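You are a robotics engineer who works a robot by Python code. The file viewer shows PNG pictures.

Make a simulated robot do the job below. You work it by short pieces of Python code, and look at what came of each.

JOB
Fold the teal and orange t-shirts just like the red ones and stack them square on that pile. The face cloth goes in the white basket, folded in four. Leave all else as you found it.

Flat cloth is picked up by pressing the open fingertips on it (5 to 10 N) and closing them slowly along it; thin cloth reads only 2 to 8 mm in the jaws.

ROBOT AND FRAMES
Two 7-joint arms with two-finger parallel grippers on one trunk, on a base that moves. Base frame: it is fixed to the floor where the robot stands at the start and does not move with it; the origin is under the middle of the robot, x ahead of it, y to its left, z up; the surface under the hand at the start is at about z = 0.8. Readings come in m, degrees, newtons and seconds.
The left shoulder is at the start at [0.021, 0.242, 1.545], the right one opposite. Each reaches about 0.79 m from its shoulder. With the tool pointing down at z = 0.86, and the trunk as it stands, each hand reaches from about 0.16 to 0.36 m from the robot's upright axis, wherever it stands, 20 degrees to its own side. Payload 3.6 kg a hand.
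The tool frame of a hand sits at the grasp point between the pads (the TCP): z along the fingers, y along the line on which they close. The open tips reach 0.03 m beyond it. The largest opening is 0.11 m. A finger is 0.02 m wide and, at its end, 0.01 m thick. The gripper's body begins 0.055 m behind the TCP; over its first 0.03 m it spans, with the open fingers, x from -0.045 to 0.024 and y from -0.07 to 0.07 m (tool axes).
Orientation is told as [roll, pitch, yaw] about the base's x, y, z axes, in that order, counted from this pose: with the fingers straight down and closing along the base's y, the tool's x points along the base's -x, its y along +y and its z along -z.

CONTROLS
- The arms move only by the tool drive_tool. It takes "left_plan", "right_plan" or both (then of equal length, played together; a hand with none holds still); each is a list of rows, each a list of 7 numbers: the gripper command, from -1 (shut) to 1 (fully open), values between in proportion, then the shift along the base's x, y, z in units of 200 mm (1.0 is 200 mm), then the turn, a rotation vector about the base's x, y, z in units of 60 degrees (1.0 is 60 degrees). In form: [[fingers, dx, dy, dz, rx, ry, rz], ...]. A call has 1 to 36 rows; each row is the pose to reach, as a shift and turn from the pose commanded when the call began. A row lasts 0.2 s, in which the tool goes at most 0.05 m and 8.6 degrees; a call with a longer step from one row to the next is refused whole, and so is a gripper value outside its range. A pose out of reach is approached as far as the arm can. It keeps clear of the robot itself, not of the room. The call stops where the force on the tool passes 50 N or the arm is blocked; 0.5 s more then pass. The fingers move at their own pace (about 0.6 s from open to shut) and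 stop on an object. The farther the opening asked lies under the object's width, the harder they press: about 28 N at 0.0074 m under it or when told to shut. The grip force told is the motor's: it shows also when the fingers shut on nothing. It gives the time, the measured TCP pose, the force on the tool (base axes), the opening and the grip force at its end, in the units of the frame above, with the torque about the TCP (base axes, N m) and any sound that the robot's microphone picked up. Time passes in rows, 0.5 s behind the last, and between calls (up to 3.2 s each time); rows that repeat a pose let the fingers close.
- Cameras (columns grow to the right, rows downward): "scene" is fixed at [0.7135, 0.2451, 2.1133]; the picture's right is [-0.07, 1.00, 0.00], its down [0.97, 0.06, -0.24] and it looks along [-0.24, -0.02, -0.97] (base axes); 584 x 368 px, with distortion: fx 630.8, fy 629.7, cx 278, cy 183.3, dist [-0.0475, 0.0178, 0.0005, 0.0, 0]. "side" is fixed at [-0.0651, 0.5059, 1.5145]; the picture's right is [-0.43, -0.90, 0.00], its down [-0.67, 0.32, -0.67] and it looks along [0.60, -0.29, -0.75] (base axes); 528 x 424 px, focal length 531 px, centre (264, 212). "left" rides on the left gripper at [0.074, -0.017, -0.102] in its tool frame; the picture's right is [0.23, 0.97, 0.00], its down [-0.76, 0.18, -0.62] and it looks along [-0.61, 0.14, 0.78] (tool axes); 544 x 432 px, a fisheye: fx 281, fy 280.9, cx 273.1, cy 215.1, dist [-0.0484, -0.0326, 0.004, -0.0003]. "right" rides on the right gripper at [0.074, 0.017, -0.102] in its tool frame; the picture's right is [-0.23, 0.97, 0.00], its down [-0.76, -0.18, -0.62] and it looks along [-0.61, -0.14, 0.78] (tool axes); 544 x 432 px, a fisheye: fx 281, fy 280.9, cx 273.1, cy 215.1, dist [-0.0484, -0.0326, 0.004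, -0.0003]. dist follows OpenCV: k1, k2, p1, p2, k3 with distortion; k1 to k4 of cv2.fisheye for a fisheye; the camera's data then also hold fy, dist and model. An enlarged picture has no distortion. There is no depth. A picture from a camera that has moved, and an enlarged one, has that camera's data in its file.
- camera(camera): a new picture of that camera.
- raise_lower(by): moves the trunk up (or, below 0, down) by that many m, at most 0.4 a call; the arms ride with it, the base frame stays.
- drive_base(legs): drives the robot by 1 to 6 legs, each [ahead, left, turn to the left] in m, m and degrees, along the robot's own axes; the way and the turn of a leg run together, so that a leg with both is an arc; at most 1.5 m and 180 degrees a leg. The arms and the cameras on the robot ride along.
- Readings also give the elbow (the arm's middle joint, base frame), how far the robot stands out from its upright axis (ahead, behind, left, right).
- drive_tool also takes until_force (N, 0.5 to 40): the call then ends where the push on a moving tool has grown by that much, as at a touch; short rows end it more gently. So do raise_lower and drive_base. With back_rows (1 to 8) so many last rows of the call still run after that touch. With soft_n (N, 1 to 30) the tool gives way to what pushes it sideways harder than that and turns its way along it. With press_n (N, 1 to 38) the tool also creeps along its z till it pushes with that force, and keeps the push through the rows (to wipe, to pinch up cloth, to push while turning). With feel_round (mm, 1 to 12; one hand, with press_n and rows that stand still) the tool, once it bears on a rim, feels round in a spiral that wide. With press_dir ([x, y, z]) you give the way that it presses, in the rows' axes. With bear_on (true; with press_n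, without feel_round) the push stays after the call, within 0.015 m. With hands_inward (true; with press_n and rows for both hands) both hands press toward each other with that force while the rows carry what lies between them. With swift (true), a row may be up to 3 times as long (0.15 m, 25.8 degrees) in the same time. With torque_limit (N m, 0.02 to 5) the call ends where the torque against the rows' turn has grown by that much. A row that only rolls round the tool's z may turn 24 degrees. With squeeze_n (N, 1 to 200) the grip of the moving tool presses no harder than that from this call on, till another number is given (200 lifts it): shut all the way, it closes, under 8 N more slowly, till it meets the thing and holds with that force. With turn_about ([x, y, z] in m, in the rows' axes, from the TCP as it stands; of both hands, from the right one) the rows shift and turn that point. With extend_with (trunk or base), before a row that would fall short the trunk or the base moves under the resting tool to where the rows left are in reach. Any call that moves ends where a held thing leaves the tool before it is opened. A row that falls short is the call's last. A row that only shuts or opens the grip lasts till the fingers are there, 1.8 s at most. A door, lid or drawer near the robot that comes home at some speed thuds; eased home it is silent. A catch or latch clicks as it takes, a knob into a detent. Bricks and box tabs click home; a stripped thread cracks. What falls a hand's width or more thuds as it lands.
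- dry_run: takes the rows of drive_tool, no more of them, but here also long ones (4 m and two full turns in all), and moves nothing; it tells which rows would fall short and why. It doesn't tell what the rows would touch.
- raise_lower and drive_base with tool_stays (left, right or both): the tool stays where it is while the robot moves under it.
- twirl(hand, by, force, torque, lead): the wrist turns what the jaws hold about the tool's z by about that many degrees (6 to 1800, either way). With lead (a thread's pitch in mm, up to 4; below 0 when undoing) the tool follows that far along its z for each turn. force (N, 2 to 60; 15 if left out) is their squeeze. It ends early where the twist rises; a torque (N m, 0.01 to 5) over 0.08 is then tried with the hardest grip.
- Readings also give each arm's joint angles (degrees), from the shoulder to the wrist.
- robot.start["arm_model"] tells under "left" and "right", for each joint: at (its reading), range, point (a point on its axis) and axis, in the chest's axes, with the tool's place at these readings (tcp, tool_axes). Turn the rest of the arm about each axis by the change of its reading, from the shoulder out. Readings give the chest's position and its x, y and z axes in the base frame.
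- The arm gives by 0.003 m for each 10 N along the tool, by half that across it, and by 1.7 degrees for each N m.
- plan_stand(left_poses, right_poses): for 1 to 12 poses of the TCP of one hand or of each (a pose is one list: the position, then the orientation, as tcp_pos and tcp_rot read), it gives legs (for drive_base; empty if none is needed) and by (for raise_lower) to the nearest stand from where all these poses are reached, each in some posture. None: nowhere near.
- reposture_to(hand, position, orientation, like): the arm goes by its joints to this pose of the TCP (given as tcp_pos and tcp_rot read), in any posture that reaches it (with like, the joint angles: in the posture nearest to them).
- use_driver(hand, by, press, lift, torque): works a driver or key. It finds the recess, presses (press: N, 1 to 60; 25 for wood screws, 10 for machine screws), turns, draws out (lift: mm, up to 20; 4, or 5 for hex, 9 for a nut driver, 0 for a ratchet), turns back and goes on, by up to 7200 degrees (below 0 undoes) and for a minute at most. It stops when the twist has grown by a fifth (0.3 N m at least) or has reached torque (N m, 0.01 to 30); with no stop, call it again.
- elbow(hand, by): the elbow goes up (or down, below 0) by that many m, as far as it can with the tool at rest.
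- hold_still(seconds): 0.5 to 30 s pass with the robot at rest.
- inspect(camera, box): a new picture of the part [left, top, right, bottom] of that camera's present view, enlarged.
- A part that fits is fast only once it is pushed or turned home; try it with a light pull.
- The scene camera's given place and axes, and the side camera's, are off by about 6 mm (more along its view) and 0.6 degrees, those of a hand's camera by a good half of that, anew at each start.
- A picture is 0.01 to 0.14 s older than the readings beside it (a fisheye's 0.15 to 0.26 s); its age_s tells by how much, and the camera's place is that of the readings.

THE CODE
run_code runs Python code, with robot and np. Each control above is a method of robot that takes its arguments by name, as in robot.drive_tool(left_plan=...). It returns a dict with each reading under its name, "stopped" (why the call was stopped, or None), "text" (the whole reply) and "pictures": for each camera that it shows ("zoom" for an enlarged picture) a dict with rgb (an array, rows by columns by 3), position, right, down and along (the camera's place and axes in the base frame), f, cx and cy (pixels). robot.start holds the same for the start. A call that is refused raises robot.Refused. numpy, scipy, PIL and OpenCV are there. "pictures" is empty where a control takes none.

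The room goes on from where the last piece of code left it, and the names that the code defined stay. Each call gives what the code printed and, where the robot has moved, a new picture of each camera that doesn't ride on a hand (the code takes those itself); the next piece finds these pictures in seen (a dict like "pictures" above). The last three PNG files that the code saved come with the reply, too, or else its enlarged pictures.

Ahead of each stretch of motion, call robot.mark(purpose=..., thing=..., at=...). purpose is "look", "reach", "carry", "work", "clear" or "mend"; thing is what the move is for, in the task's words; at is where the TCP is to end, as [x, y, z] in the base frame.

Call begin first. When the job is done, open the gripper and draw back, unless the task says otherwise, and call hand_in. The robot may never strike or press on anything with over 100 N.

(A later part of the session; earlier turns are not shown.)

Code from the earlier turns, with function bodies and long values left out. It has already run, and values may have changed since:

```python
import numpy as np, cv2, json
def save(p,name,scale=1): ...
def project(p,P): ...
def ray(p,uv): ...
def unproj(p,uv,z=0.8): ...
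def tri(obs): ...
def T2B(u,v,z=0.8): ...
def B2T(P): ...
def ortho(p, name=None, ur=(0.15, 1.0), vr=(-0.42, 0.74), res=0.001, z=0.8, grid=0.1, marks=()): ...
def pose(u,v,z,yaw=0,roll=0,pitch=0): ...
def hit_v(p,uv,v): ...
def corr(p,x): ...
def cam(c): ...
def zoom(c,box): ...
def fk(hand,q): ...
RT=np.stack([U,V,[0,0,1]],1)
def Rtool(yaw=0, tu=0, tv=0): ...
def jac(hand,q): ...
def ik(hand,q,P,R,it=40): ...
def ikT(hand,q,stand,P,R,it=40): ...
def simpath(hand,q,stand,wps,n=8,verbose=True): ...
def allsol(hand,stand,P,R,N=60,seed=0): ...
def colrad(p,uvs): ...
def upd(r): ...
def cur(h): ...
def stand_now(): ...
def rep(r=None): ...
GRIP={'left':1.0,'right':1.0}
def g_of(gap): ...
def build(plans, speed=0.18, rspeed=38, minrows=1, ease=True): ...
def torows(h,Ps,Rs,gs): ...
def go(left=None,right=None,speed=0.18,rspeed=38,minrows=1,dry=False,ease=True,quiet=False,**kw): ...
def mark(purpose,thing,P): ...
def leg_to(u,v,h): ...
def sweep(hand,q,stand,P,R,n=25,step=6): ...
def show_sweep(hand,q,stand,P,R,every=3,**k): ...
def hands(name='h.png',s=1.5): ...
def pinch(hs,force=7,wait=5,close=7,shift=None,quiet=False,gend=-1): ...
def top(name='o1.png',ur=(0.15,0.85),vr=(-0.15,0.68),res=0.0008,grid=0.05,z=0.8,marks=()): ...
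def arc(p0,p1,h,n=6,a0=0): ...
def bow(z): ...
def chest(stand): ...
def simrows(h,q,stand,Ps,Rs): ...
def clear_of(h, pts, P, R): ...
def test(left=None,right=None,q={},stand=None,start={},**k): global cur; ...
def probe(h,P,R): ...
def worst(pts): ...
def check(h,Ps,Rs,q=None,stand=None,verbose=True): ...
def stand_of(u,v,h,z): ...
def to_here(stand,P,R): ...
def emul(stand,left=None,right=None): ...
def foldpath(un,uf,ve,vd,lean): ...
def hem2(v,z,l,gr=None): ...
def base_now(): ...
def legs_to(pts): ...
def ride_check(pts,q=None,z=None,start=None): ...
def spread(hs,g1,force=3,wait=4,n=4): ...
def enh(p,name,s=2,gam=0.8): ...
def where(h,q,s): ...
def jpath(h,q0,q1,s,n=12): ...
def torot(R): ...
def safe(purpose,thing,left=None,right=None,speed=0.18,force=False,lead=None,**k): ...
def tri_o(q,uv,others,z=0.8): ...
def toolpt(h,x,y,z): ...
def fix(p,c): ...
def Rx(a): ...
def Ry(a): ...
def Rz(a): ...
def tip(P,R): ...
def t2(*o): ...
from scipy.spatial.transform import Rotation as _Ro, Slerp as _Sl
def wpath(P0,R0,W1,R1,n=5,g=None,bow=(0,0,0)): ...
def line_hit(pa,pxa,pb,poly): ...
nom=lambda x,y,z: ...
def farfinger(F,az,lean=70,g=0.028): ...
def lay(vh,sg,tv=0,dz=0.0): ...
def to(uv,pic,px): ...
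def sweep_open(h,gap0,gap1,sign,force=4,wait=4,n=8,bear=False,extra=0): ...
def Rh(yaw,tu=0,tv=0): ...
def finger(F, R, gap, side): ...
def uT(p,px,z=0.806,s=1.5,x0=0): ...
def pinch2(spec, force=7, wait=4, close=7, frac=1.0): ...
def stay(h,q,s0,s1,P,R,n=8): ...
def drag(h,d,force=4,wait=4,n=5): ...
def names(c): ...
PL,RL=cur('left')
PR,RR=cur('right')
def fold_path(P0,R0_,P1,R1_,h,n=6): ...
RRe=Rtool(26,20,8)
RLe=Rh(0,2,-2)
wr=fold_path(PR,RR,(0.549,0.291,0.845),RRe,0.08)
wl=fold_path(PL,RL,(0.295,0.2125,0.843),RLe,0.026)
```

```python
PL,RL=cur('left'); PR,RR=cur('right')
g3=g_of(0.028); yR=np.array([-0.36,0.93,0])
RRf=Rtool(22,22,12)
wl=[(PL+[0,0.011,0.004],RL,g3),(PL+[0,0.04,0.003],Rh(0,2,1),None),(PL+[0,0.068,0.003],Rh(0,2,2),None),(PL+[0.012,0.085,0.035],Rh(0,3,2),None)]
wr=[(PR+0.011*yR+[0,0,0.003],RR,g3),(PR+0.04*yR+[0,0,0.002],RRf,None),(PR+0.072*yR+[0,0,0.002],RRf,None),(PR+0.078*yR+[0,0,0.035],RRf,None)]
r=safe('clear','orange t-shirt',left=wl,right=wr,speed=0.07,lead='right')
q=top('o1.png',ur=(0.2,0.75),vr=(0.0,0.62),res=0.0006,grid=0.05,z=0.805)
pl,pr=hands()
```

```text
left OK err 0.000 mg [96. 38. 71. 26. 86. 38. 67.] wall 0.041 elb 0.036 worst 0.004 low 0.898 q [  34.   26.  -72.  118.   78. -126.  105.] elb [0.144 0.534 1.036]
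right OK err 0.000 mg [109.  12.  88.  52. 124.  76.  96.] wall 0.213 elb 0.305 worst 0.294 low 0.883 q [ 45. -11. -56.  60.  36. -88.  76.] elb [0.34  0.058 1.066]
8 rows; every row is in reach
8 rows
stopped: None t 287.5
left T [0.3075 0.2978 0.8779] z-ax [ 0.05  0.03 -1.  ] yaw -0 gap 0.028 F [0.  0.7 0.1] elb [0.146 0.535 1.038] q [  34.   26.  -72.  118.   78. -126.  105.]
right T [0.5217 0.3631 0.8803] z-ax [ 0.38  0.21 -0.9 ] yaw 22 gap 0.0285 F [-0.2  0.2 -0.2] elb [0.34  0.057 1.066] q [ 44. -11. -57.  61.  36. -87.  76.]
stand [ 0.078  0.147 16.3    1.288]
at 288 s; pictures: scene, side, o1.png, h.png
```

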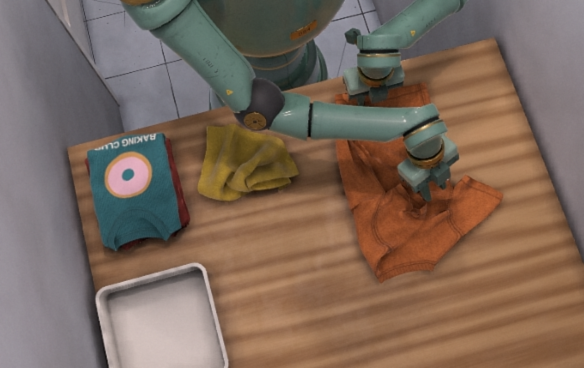

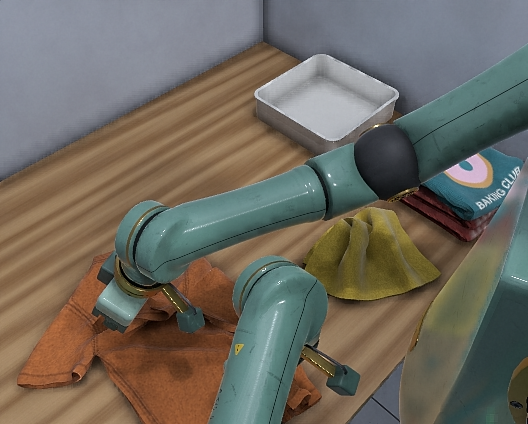

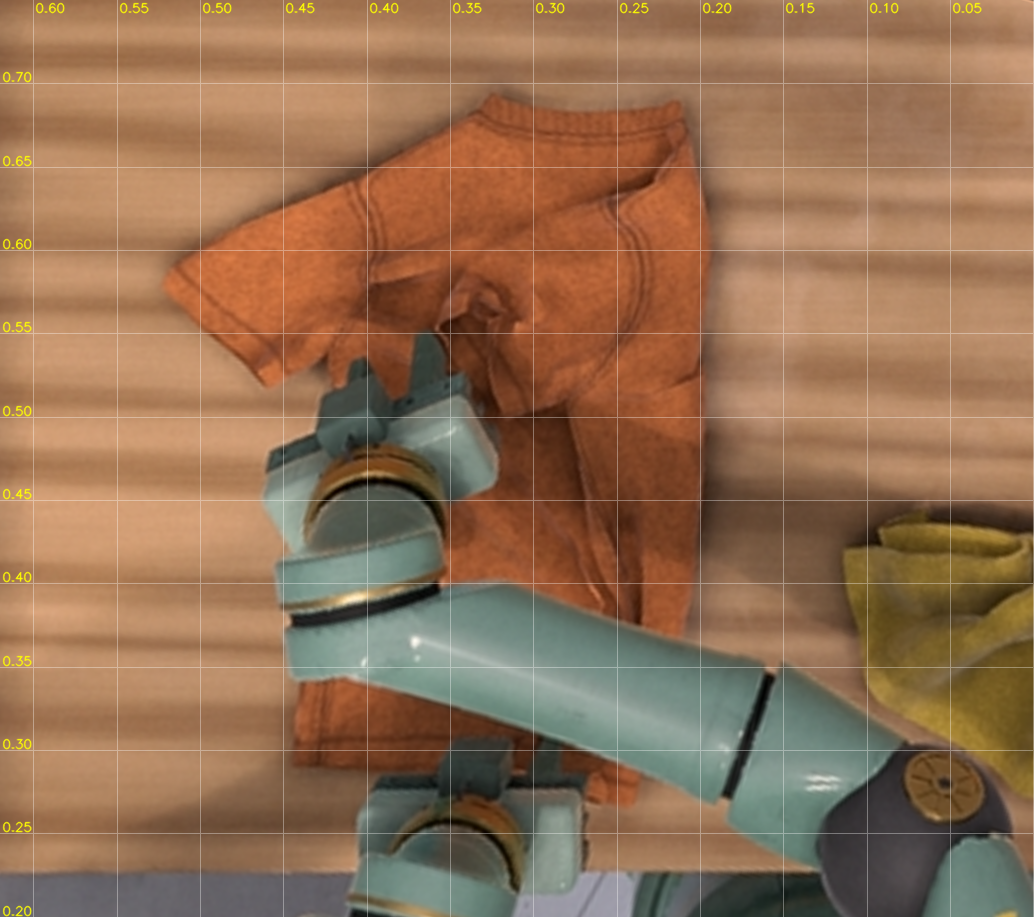

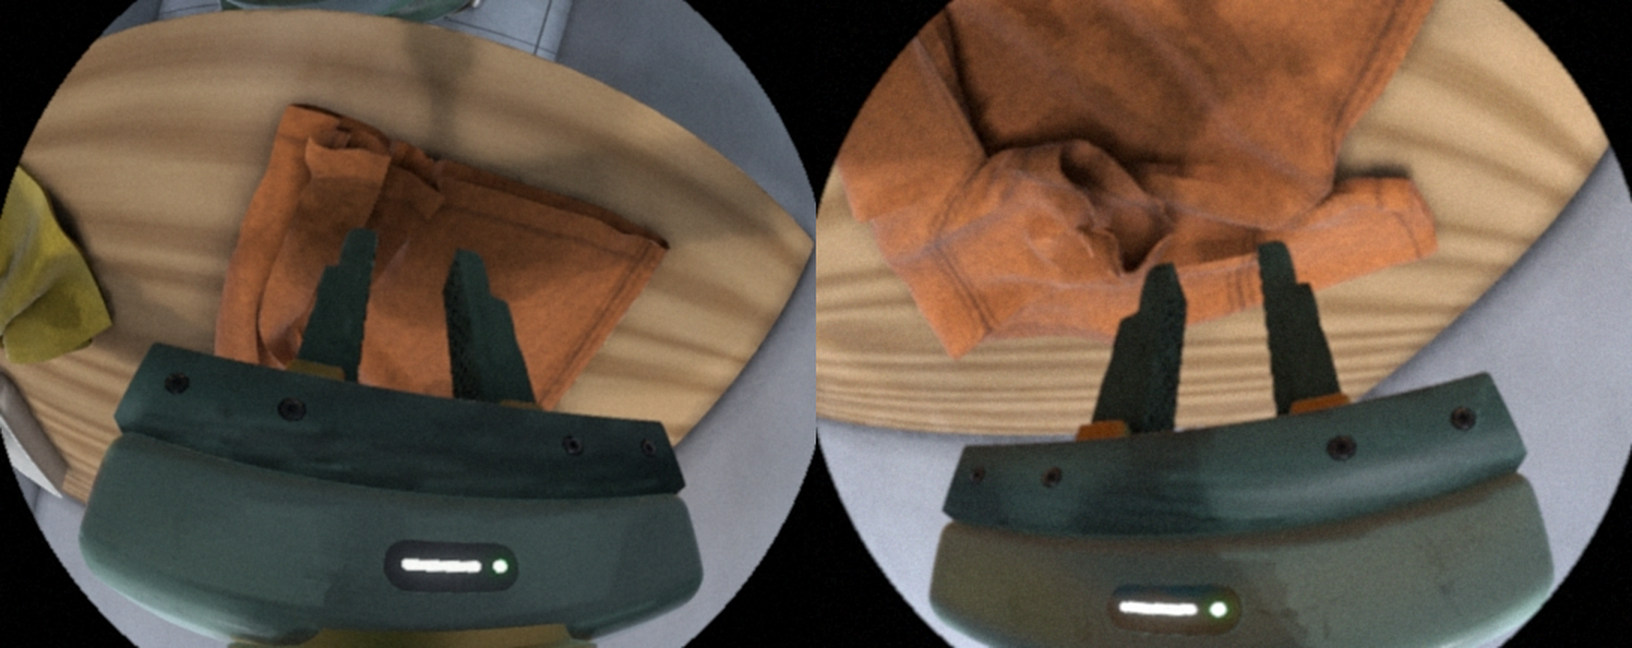

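```python
zl=zoom('left',[120,40,380,270]); enh(zl,'a.png',2)
zr=zoom('right',[20,40,300,260]); enh(zr,'b.png',2)
ortho(pl,'o2.png',ur=(0.23,0.48),vr=(0.15,0.48),res=0.0004,z=0.808,grid=0.05)
```

```text
at 288 s; pictures: a.png, b.png, o2.png
```

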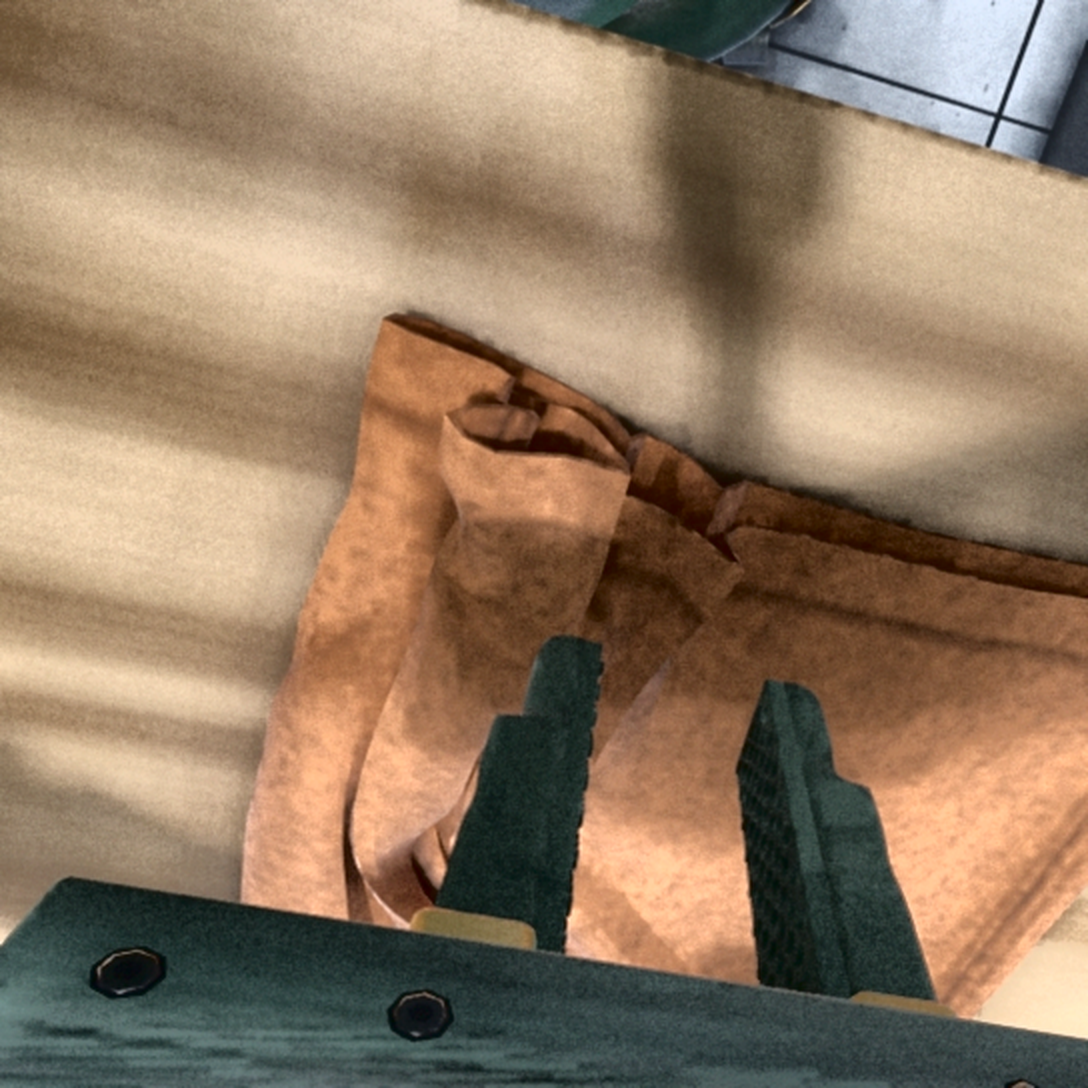

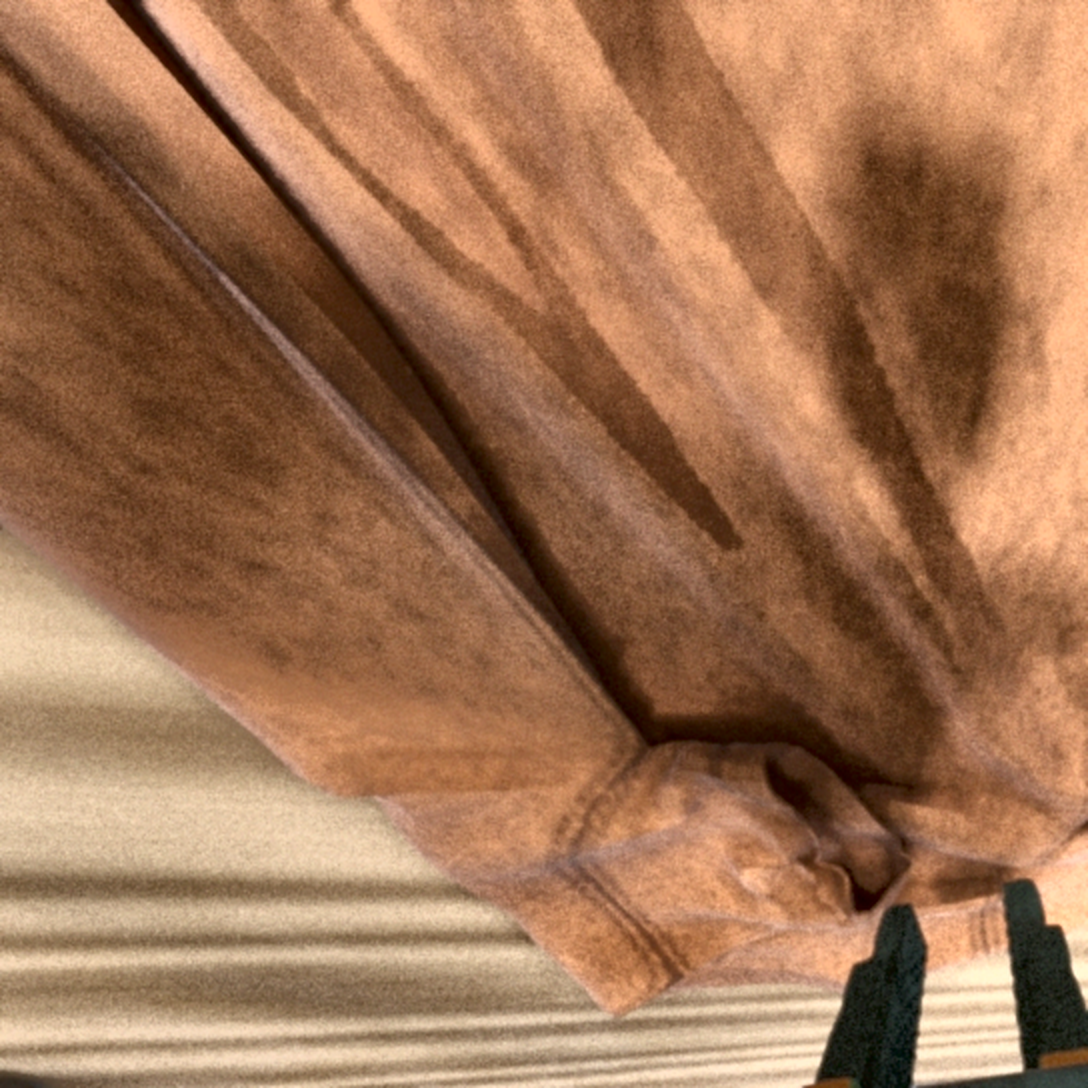

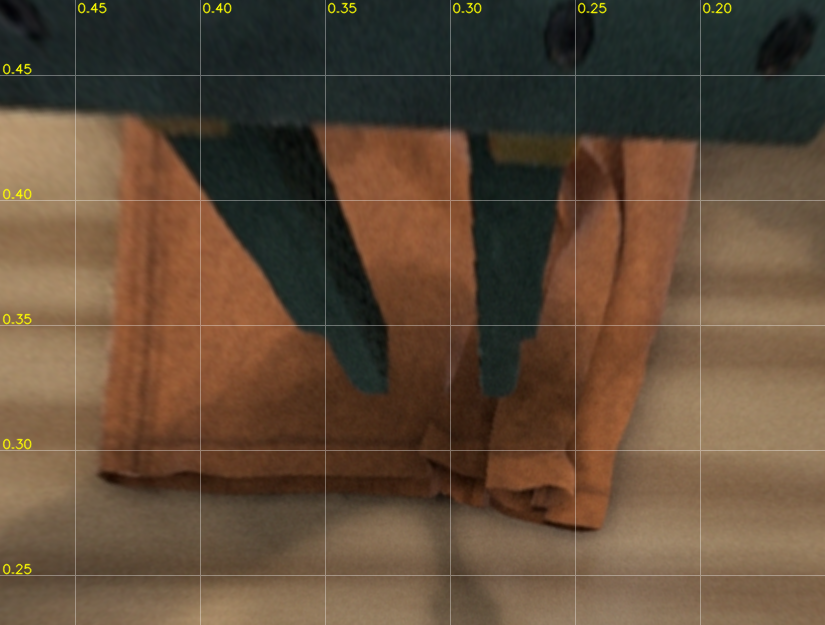

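```python
q=top('o1.png',ur=(0.42,0.72),vr=(0.15,0.45),res=0.0003,grid=0.05,z=0.815)
zr=zoom('right',[120,70,270,220]); enh(zr,'b.png',2)
zd=zoom('side',[130,230,330,424]); save(zd,'a.png',2)
```

```text
at 288 s; pictures: o1.png, b.png, a.png
```

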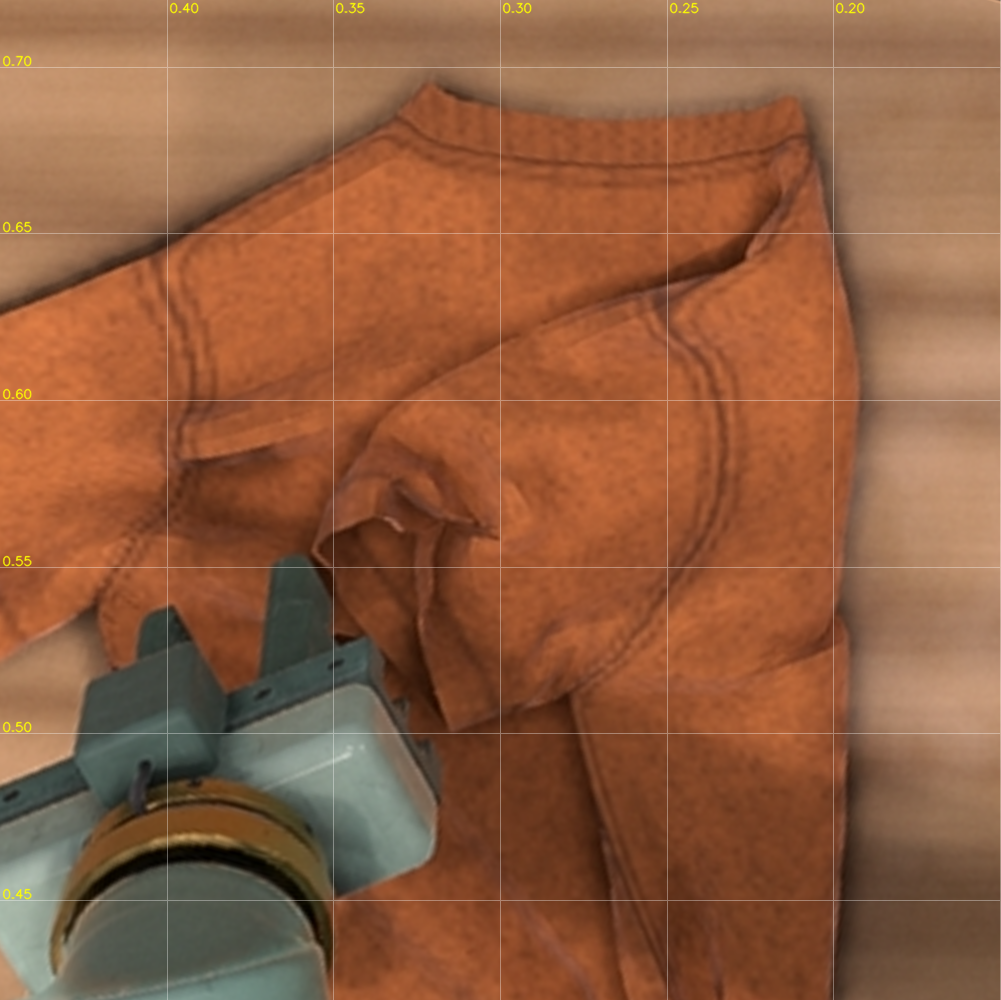

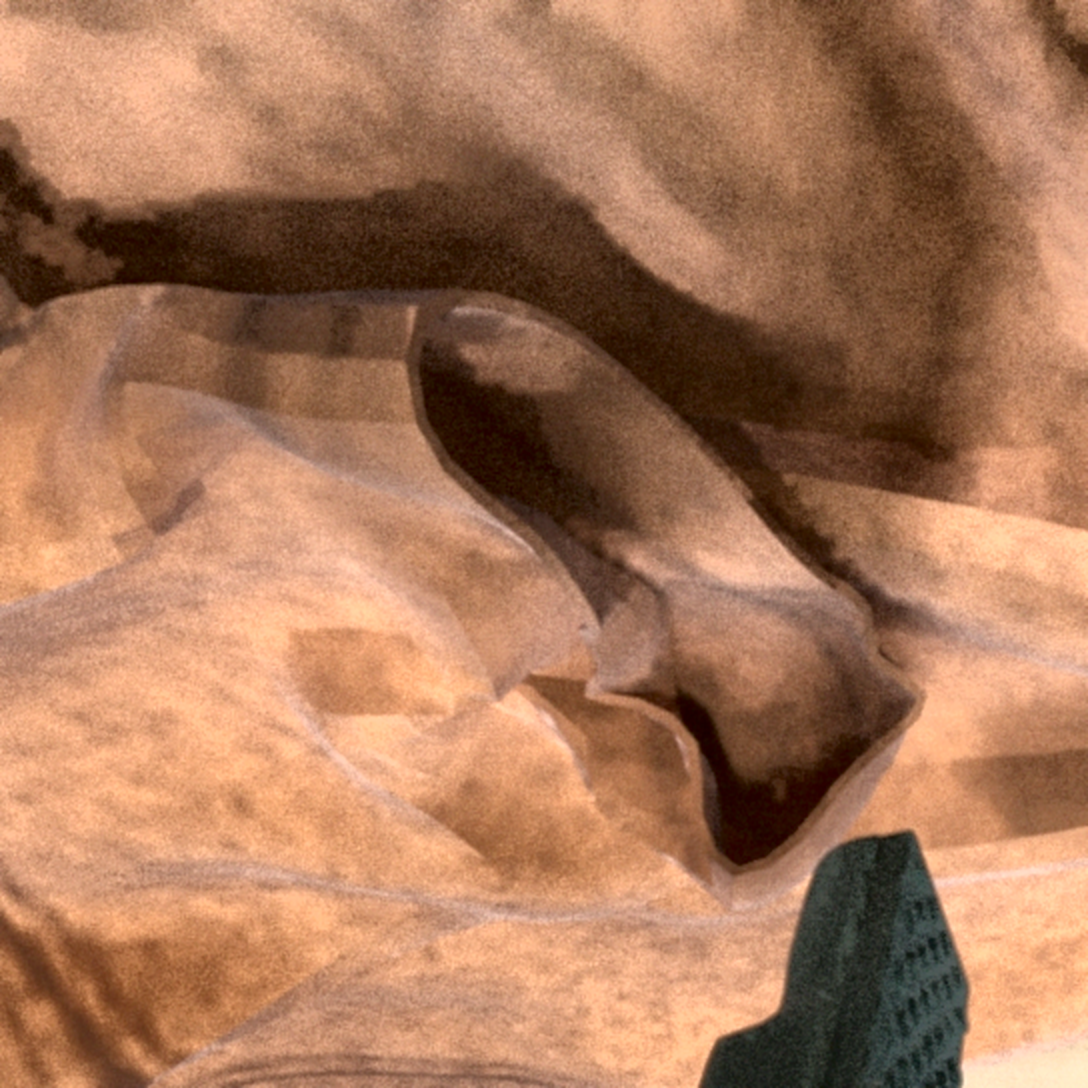

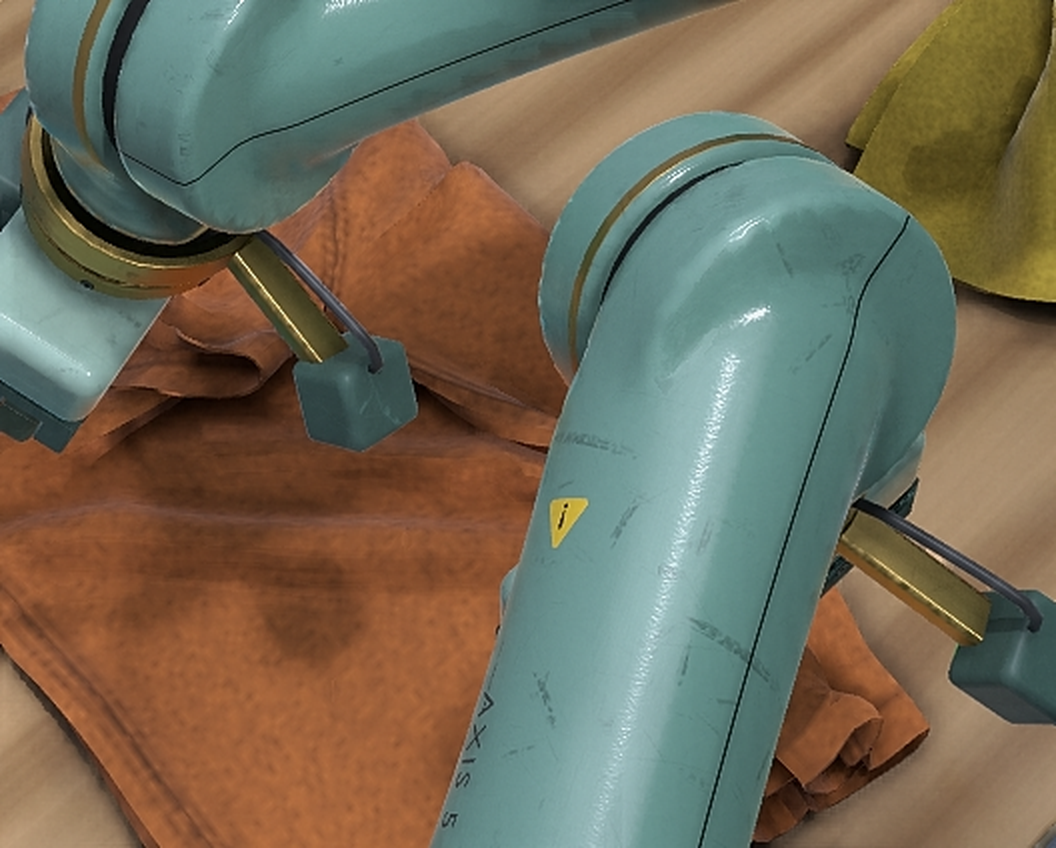

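```python
PL,RL=cur('left'); PR,RR=cur('right')
RRa=Rz(90)@Rtool(0,0,0); RRa=Rtool(90,0,4)
RLh=Rh(0,2,6)
Ph,_=tip((0.315,0.2405,0.822),RLh)
wl=[(Ph+[0,0.03,0.03],RLh,g_of(0.015)),(Ph+[0,0.0,0.022],RLh,g_of(0.003)),(Ph,RLh,g_of(0.003))]
wr=[((0.545,0.29,0.90),Rtool(55,10,8),g_of(0.06)),((0.562,0.218,0.89),RRa,g_of(0.085)),((0.562,0.216,0.848),RRa,None)]
r=safe('mend','orange t-shirt',left=wl,right=wr,speed=0.12,lead='right')
pl,pr=hands()
```

```text
left OK err 0.000 mg [101.  36.  69.  26.  81.  28.  55.] wall 0.044 elb 0.039 worst 0.008 low 0.898 q [  35.   13.  -78.  106.   75. -130.  111.] elb [0.171 0.472 1.022]
right OK err 0.000 mg [111.  14.  91.  59.  87.  55.  99.] wall 0.221 elb 0.254 worst 0.237 low 0.901 q [  49.    7.  -55.   61.   72. -101.   -2.] elb [ 0.391 -0.028  1.076]
12 rows; every row is in reach
12 rows
stopped: None t 290.6
left T [0.3141 0.2367 0.8511] z-ax [ 0.04  0.1  -0.99] yaw -0 gap 0.0028 F [0.1 0.9 0.5] elb [0.174 0.474 1.023] q [  35.   14.  -78.  107.   75. -129.  111.]
right T [0.5613 0.2162 0.8477] z-ax [-0.    0.06 -1.  ] yaw 90 gap 0.0845 F [0.1 0.1 0.4] elb [ 0.391 -0.027  1.077] q [  49.    7.  -56.   61.   72. -101.   -2.]
stand [ 0.078  0.147 16.3    1.288]
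at 291 s; pictures: scene, side, h.png
```

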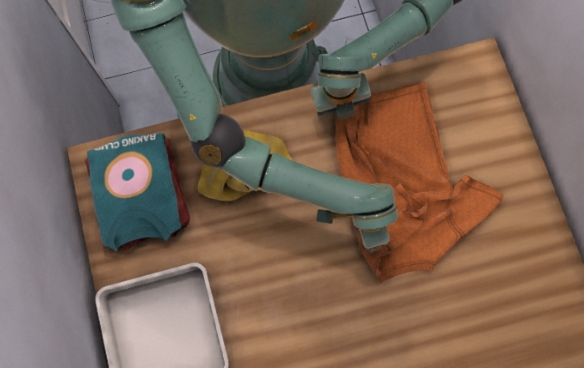

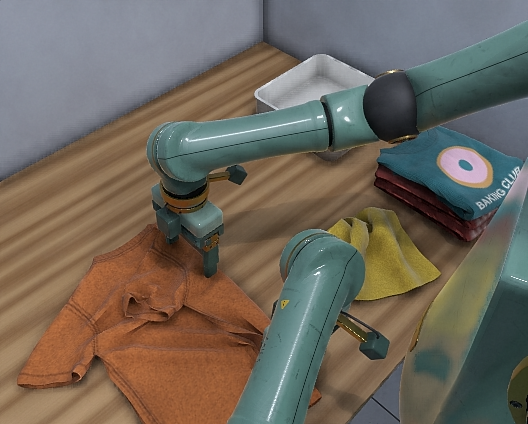

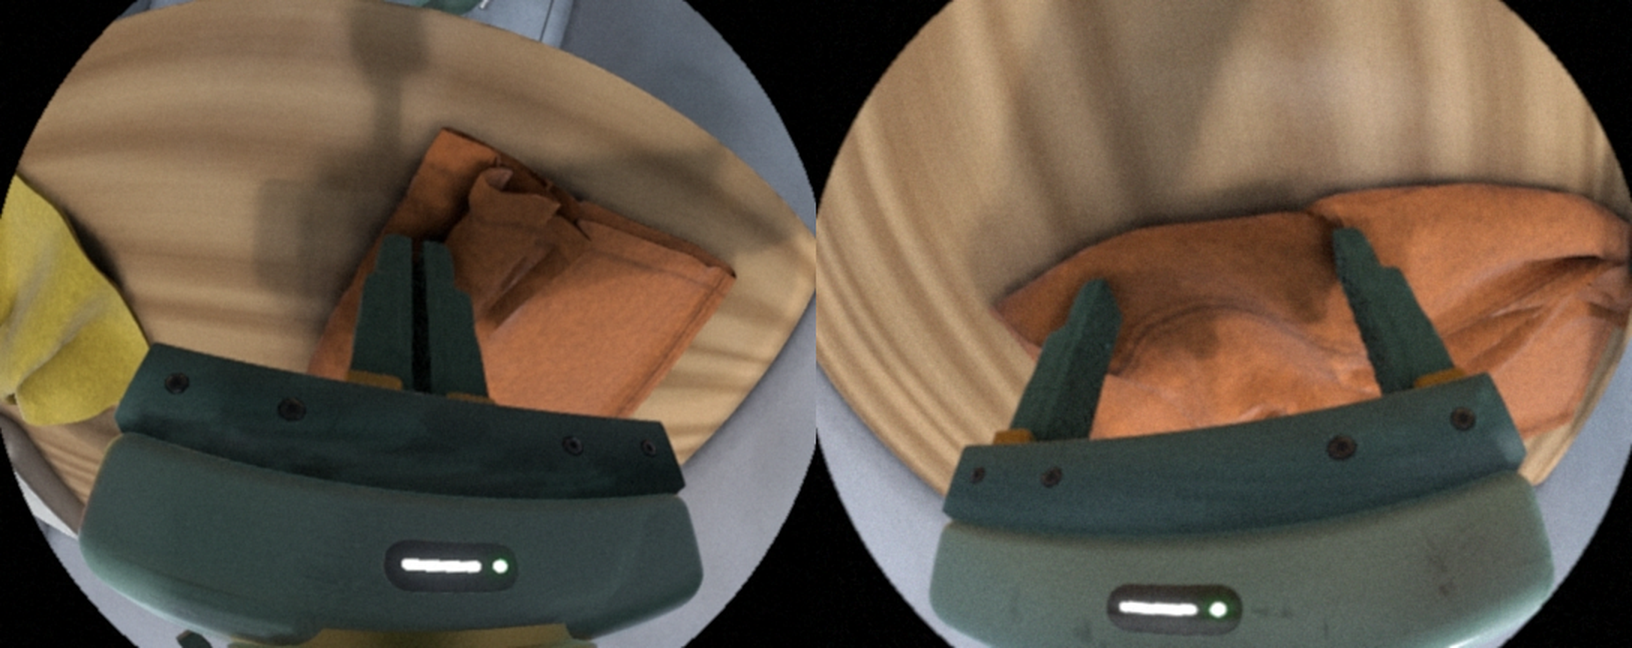

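```python
mark('mend','orange t-shirt',cur('left')[0]+[0,-0.037,-0.014])
dd=RT@np.array([0.002,-0.037,0])/0.2
gl,gr=float(GRIP['left']),float(GRIP['right'])
rowsL=[[gl,0,0,0,0,0,0]]*7+[[gl,*[float(x) for x in dd*t],0,0,0] for t in np.linspace(0,1,6)[1:]]
rowsR=[[gr,0,0,0,0,0,0]]*len(rowsL)
r=upd(robot.drive_tool(left_plan=rowsL,right_plan=rowsR,press_n=8,bear_on=True)); rep(r)
q=top('o1.png',ur=(0.2,0.75),vr=(0.0,0.62),res=0.0006,grid=0.05,z=0.805)
pl,pr=hands()
```

```text
stopped: None t 293.4
left T [0.3168 0.2028 0.8353] z-ax [ 0.04  0.11 -0.99] yaw -0 gap 0.0029 F [ 0.1  3.7 11.1] elb [0.179 0.441 1.017] q [  34.    8.  -80.  100.   70. -126.  110.]
right T [0.5616 0.2171 0.8351] z-ax [-0.    0.06 -1.  ] yaw 90 gap 0.0845 F [ 0.2 -1.2  7.6] elb [ 0.389 -0.021  1.076] q [ 49.   6. -56.  57.  70. -98.  -4.]
stand [ 0.077  0.146 16.3    1.288]
at 294 s; pictures: scene, side, o1.png, h.png
```

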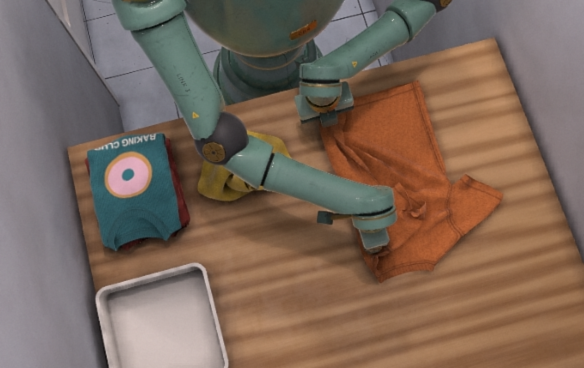

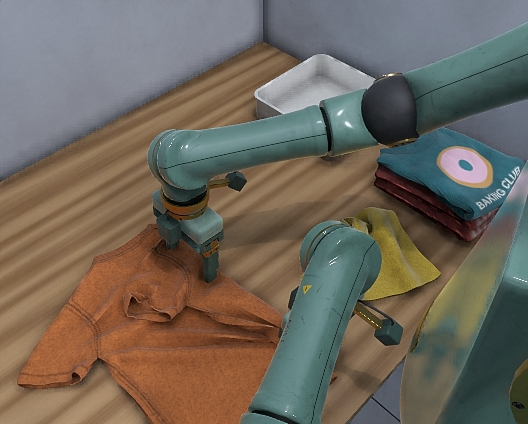

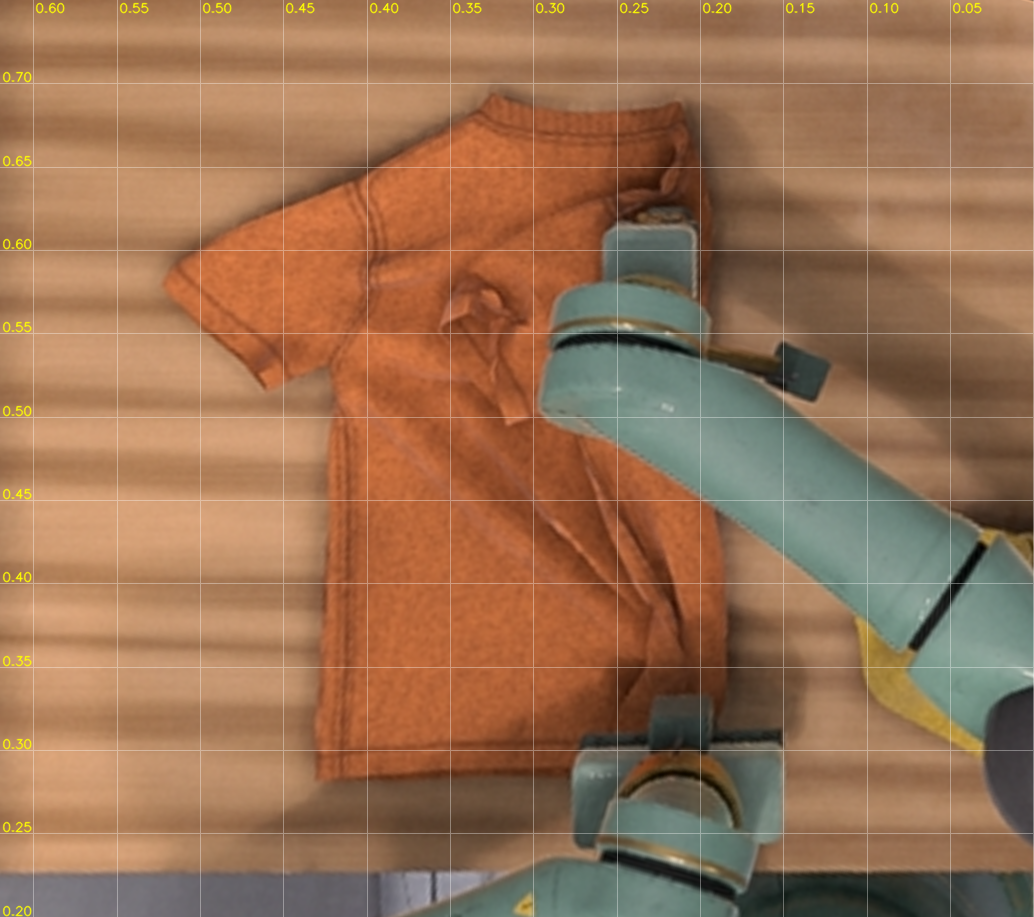

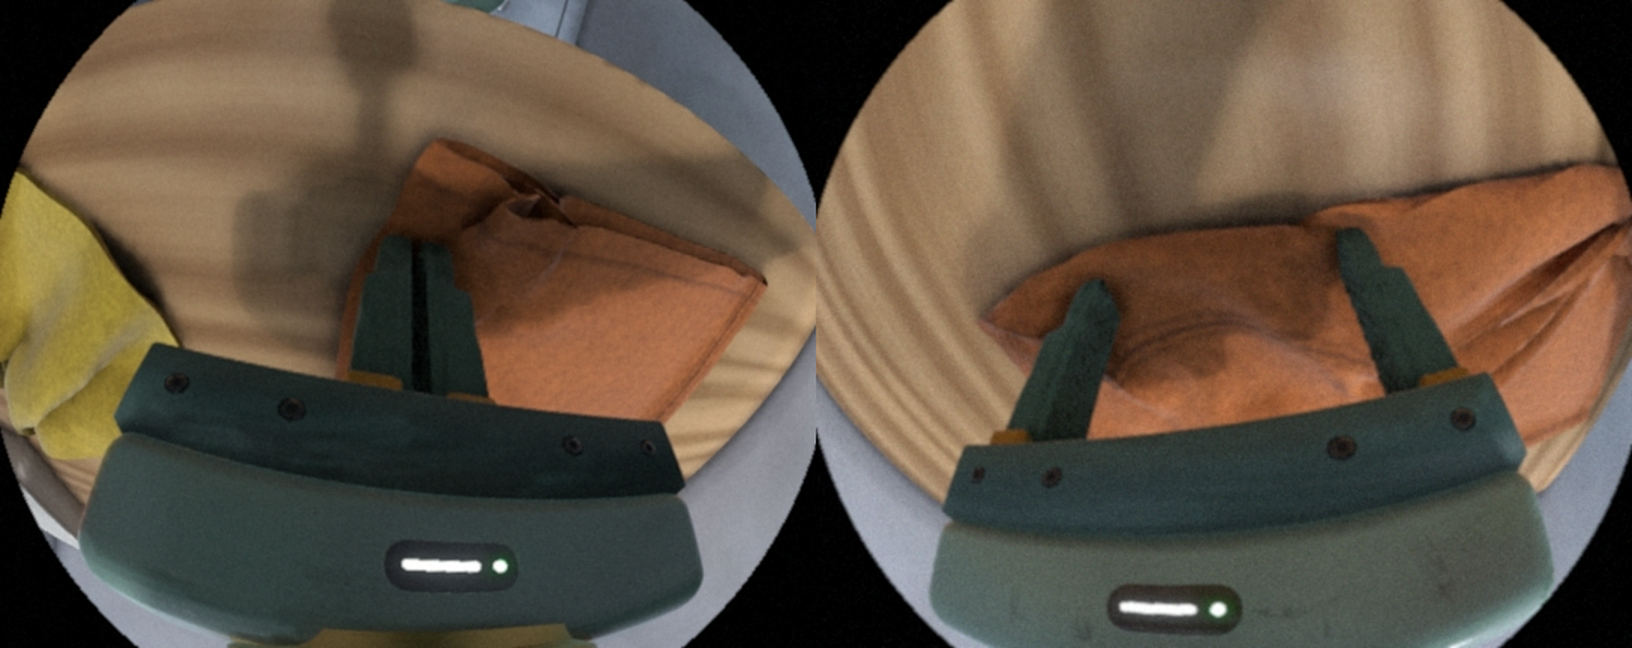

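```python
zl=zoom('left',[230,70,430,240]); enh(zl,'a.png',2)
zr=zoom('right',[380,80,544,260]); enh(zr,'b.png',2)
q=top('o1.png',ur=(0.25,0.55),vr=(0.15,0.45),res=0.0003,grid=0.05,z=0.81)
```

```text
at 294 s; pictures: a.png, b.png, o1.png
```

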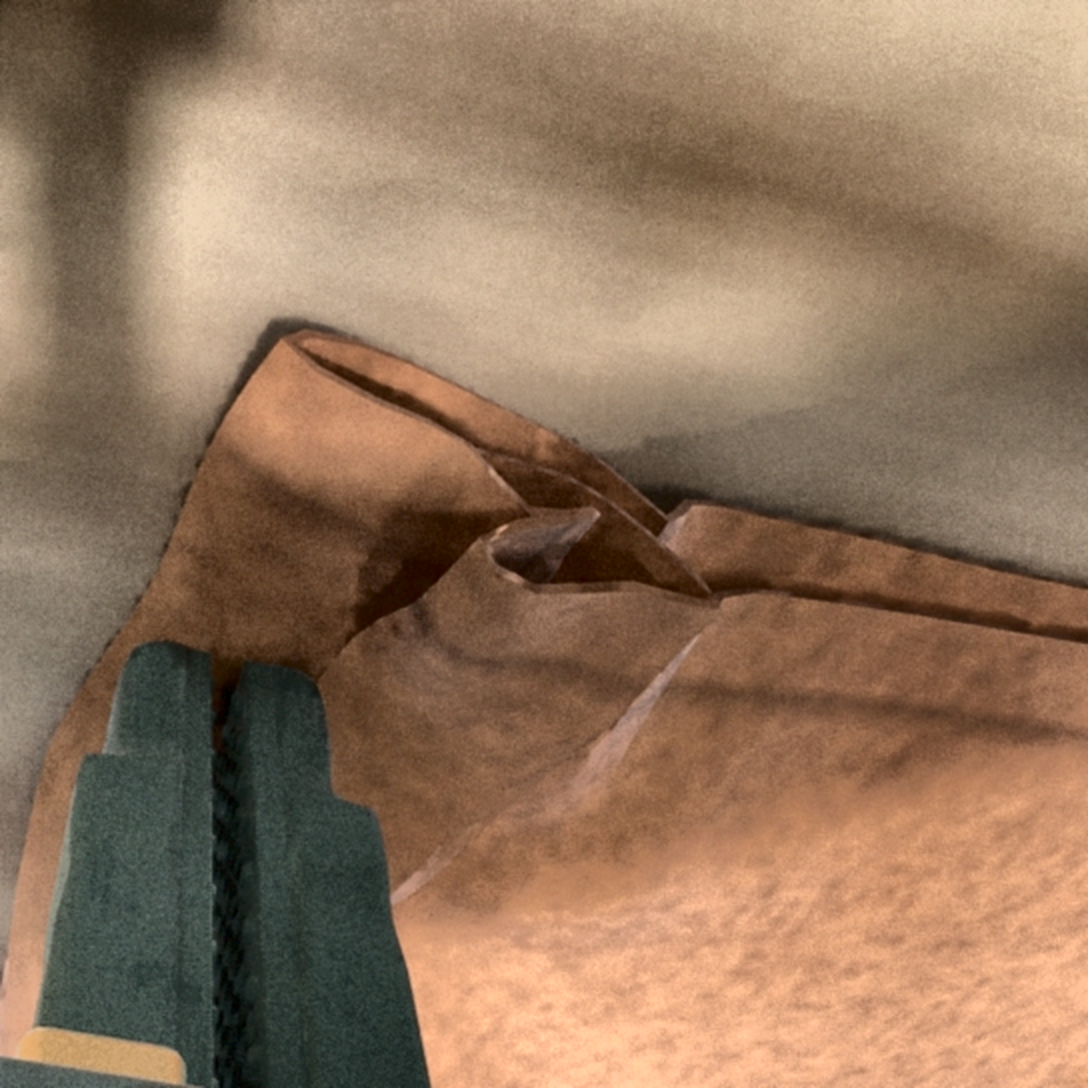

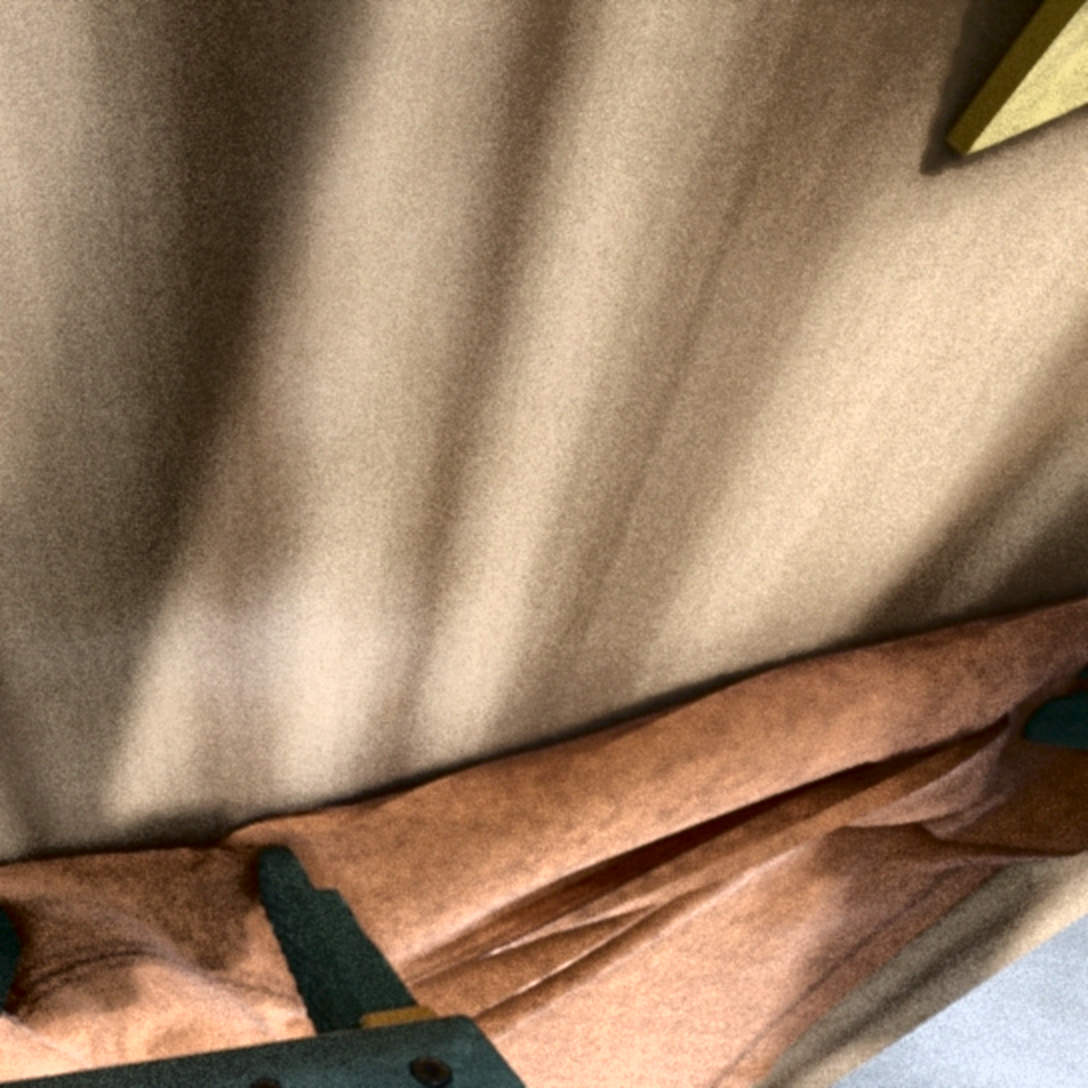

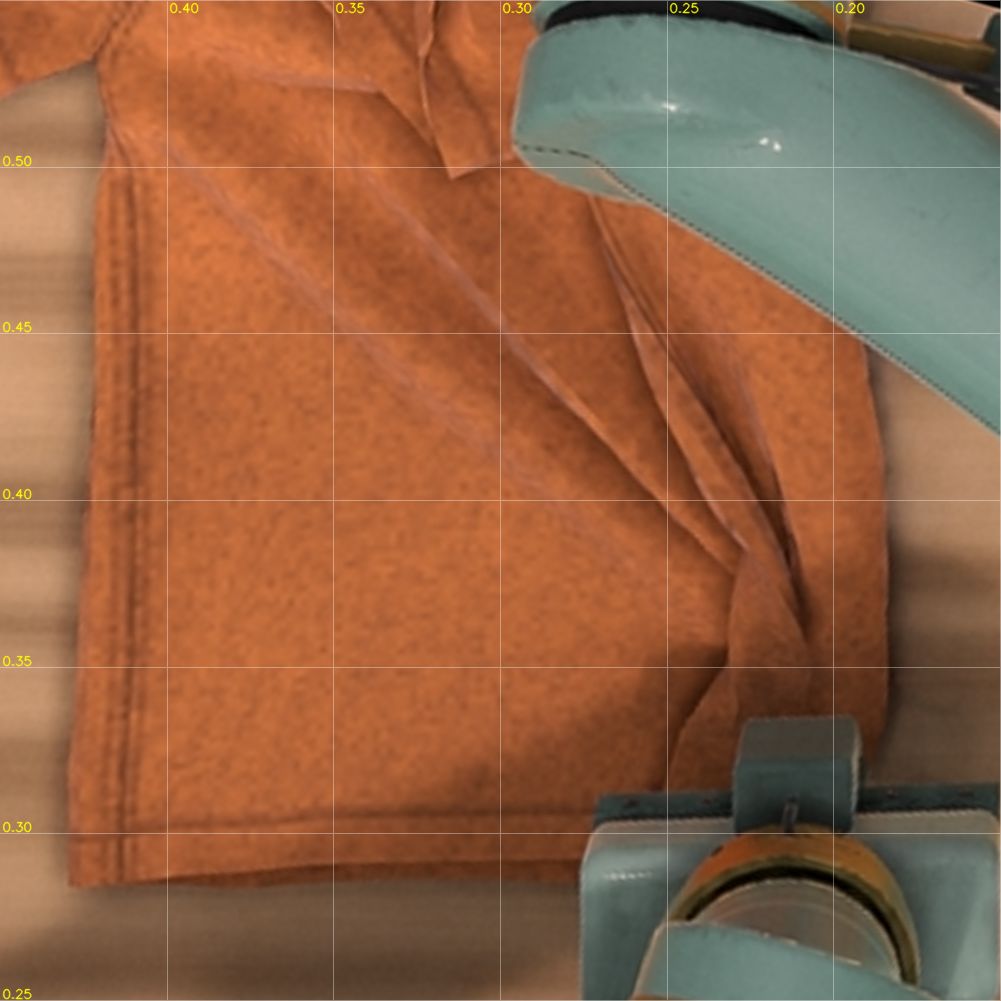

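```python
P,R=cur('left'); print(np.round(R[:,1],3))
mark('mend','orange t-shirt',P+0.036*R[:,1])
r=sweep_open('left',0.003,0.075,+1,force=10,wait=1,n=8,bear=True)
q=top('o1.png',ur=(0.25,0.55),vr=(0.15,0.45),res=0.0003,grid=0.05,z=0.81)
pl,pr=hands()
```

```text
[0.    0.994 0.108]
stopped: None t 295.8
left T [0.3163 0.2352 0.8361] z-ax [ 0.04  0.08 -1.  ] yaw -0 gap 0.0753 F [ 0.1 -4.5  5.4] elb [0.169 0.473 1.02 ] q [  34.   14.  -78.  104.   71. -123.  106.]
right T [0.5616 0.2171 0.8351] z-ax [-0.    0.06 -1.  ] yaw 90 gap 0.0845 F [-0.1 -1.   7.3] elb [ 0.389 -0.021  1.076] q [ 49.   6. -56.  57.  70. -98.  -4.]
stand [ 0.078  0.146 16.3    1.288]
at 296 s; pictures: scene, side, o1.png, h.png
```

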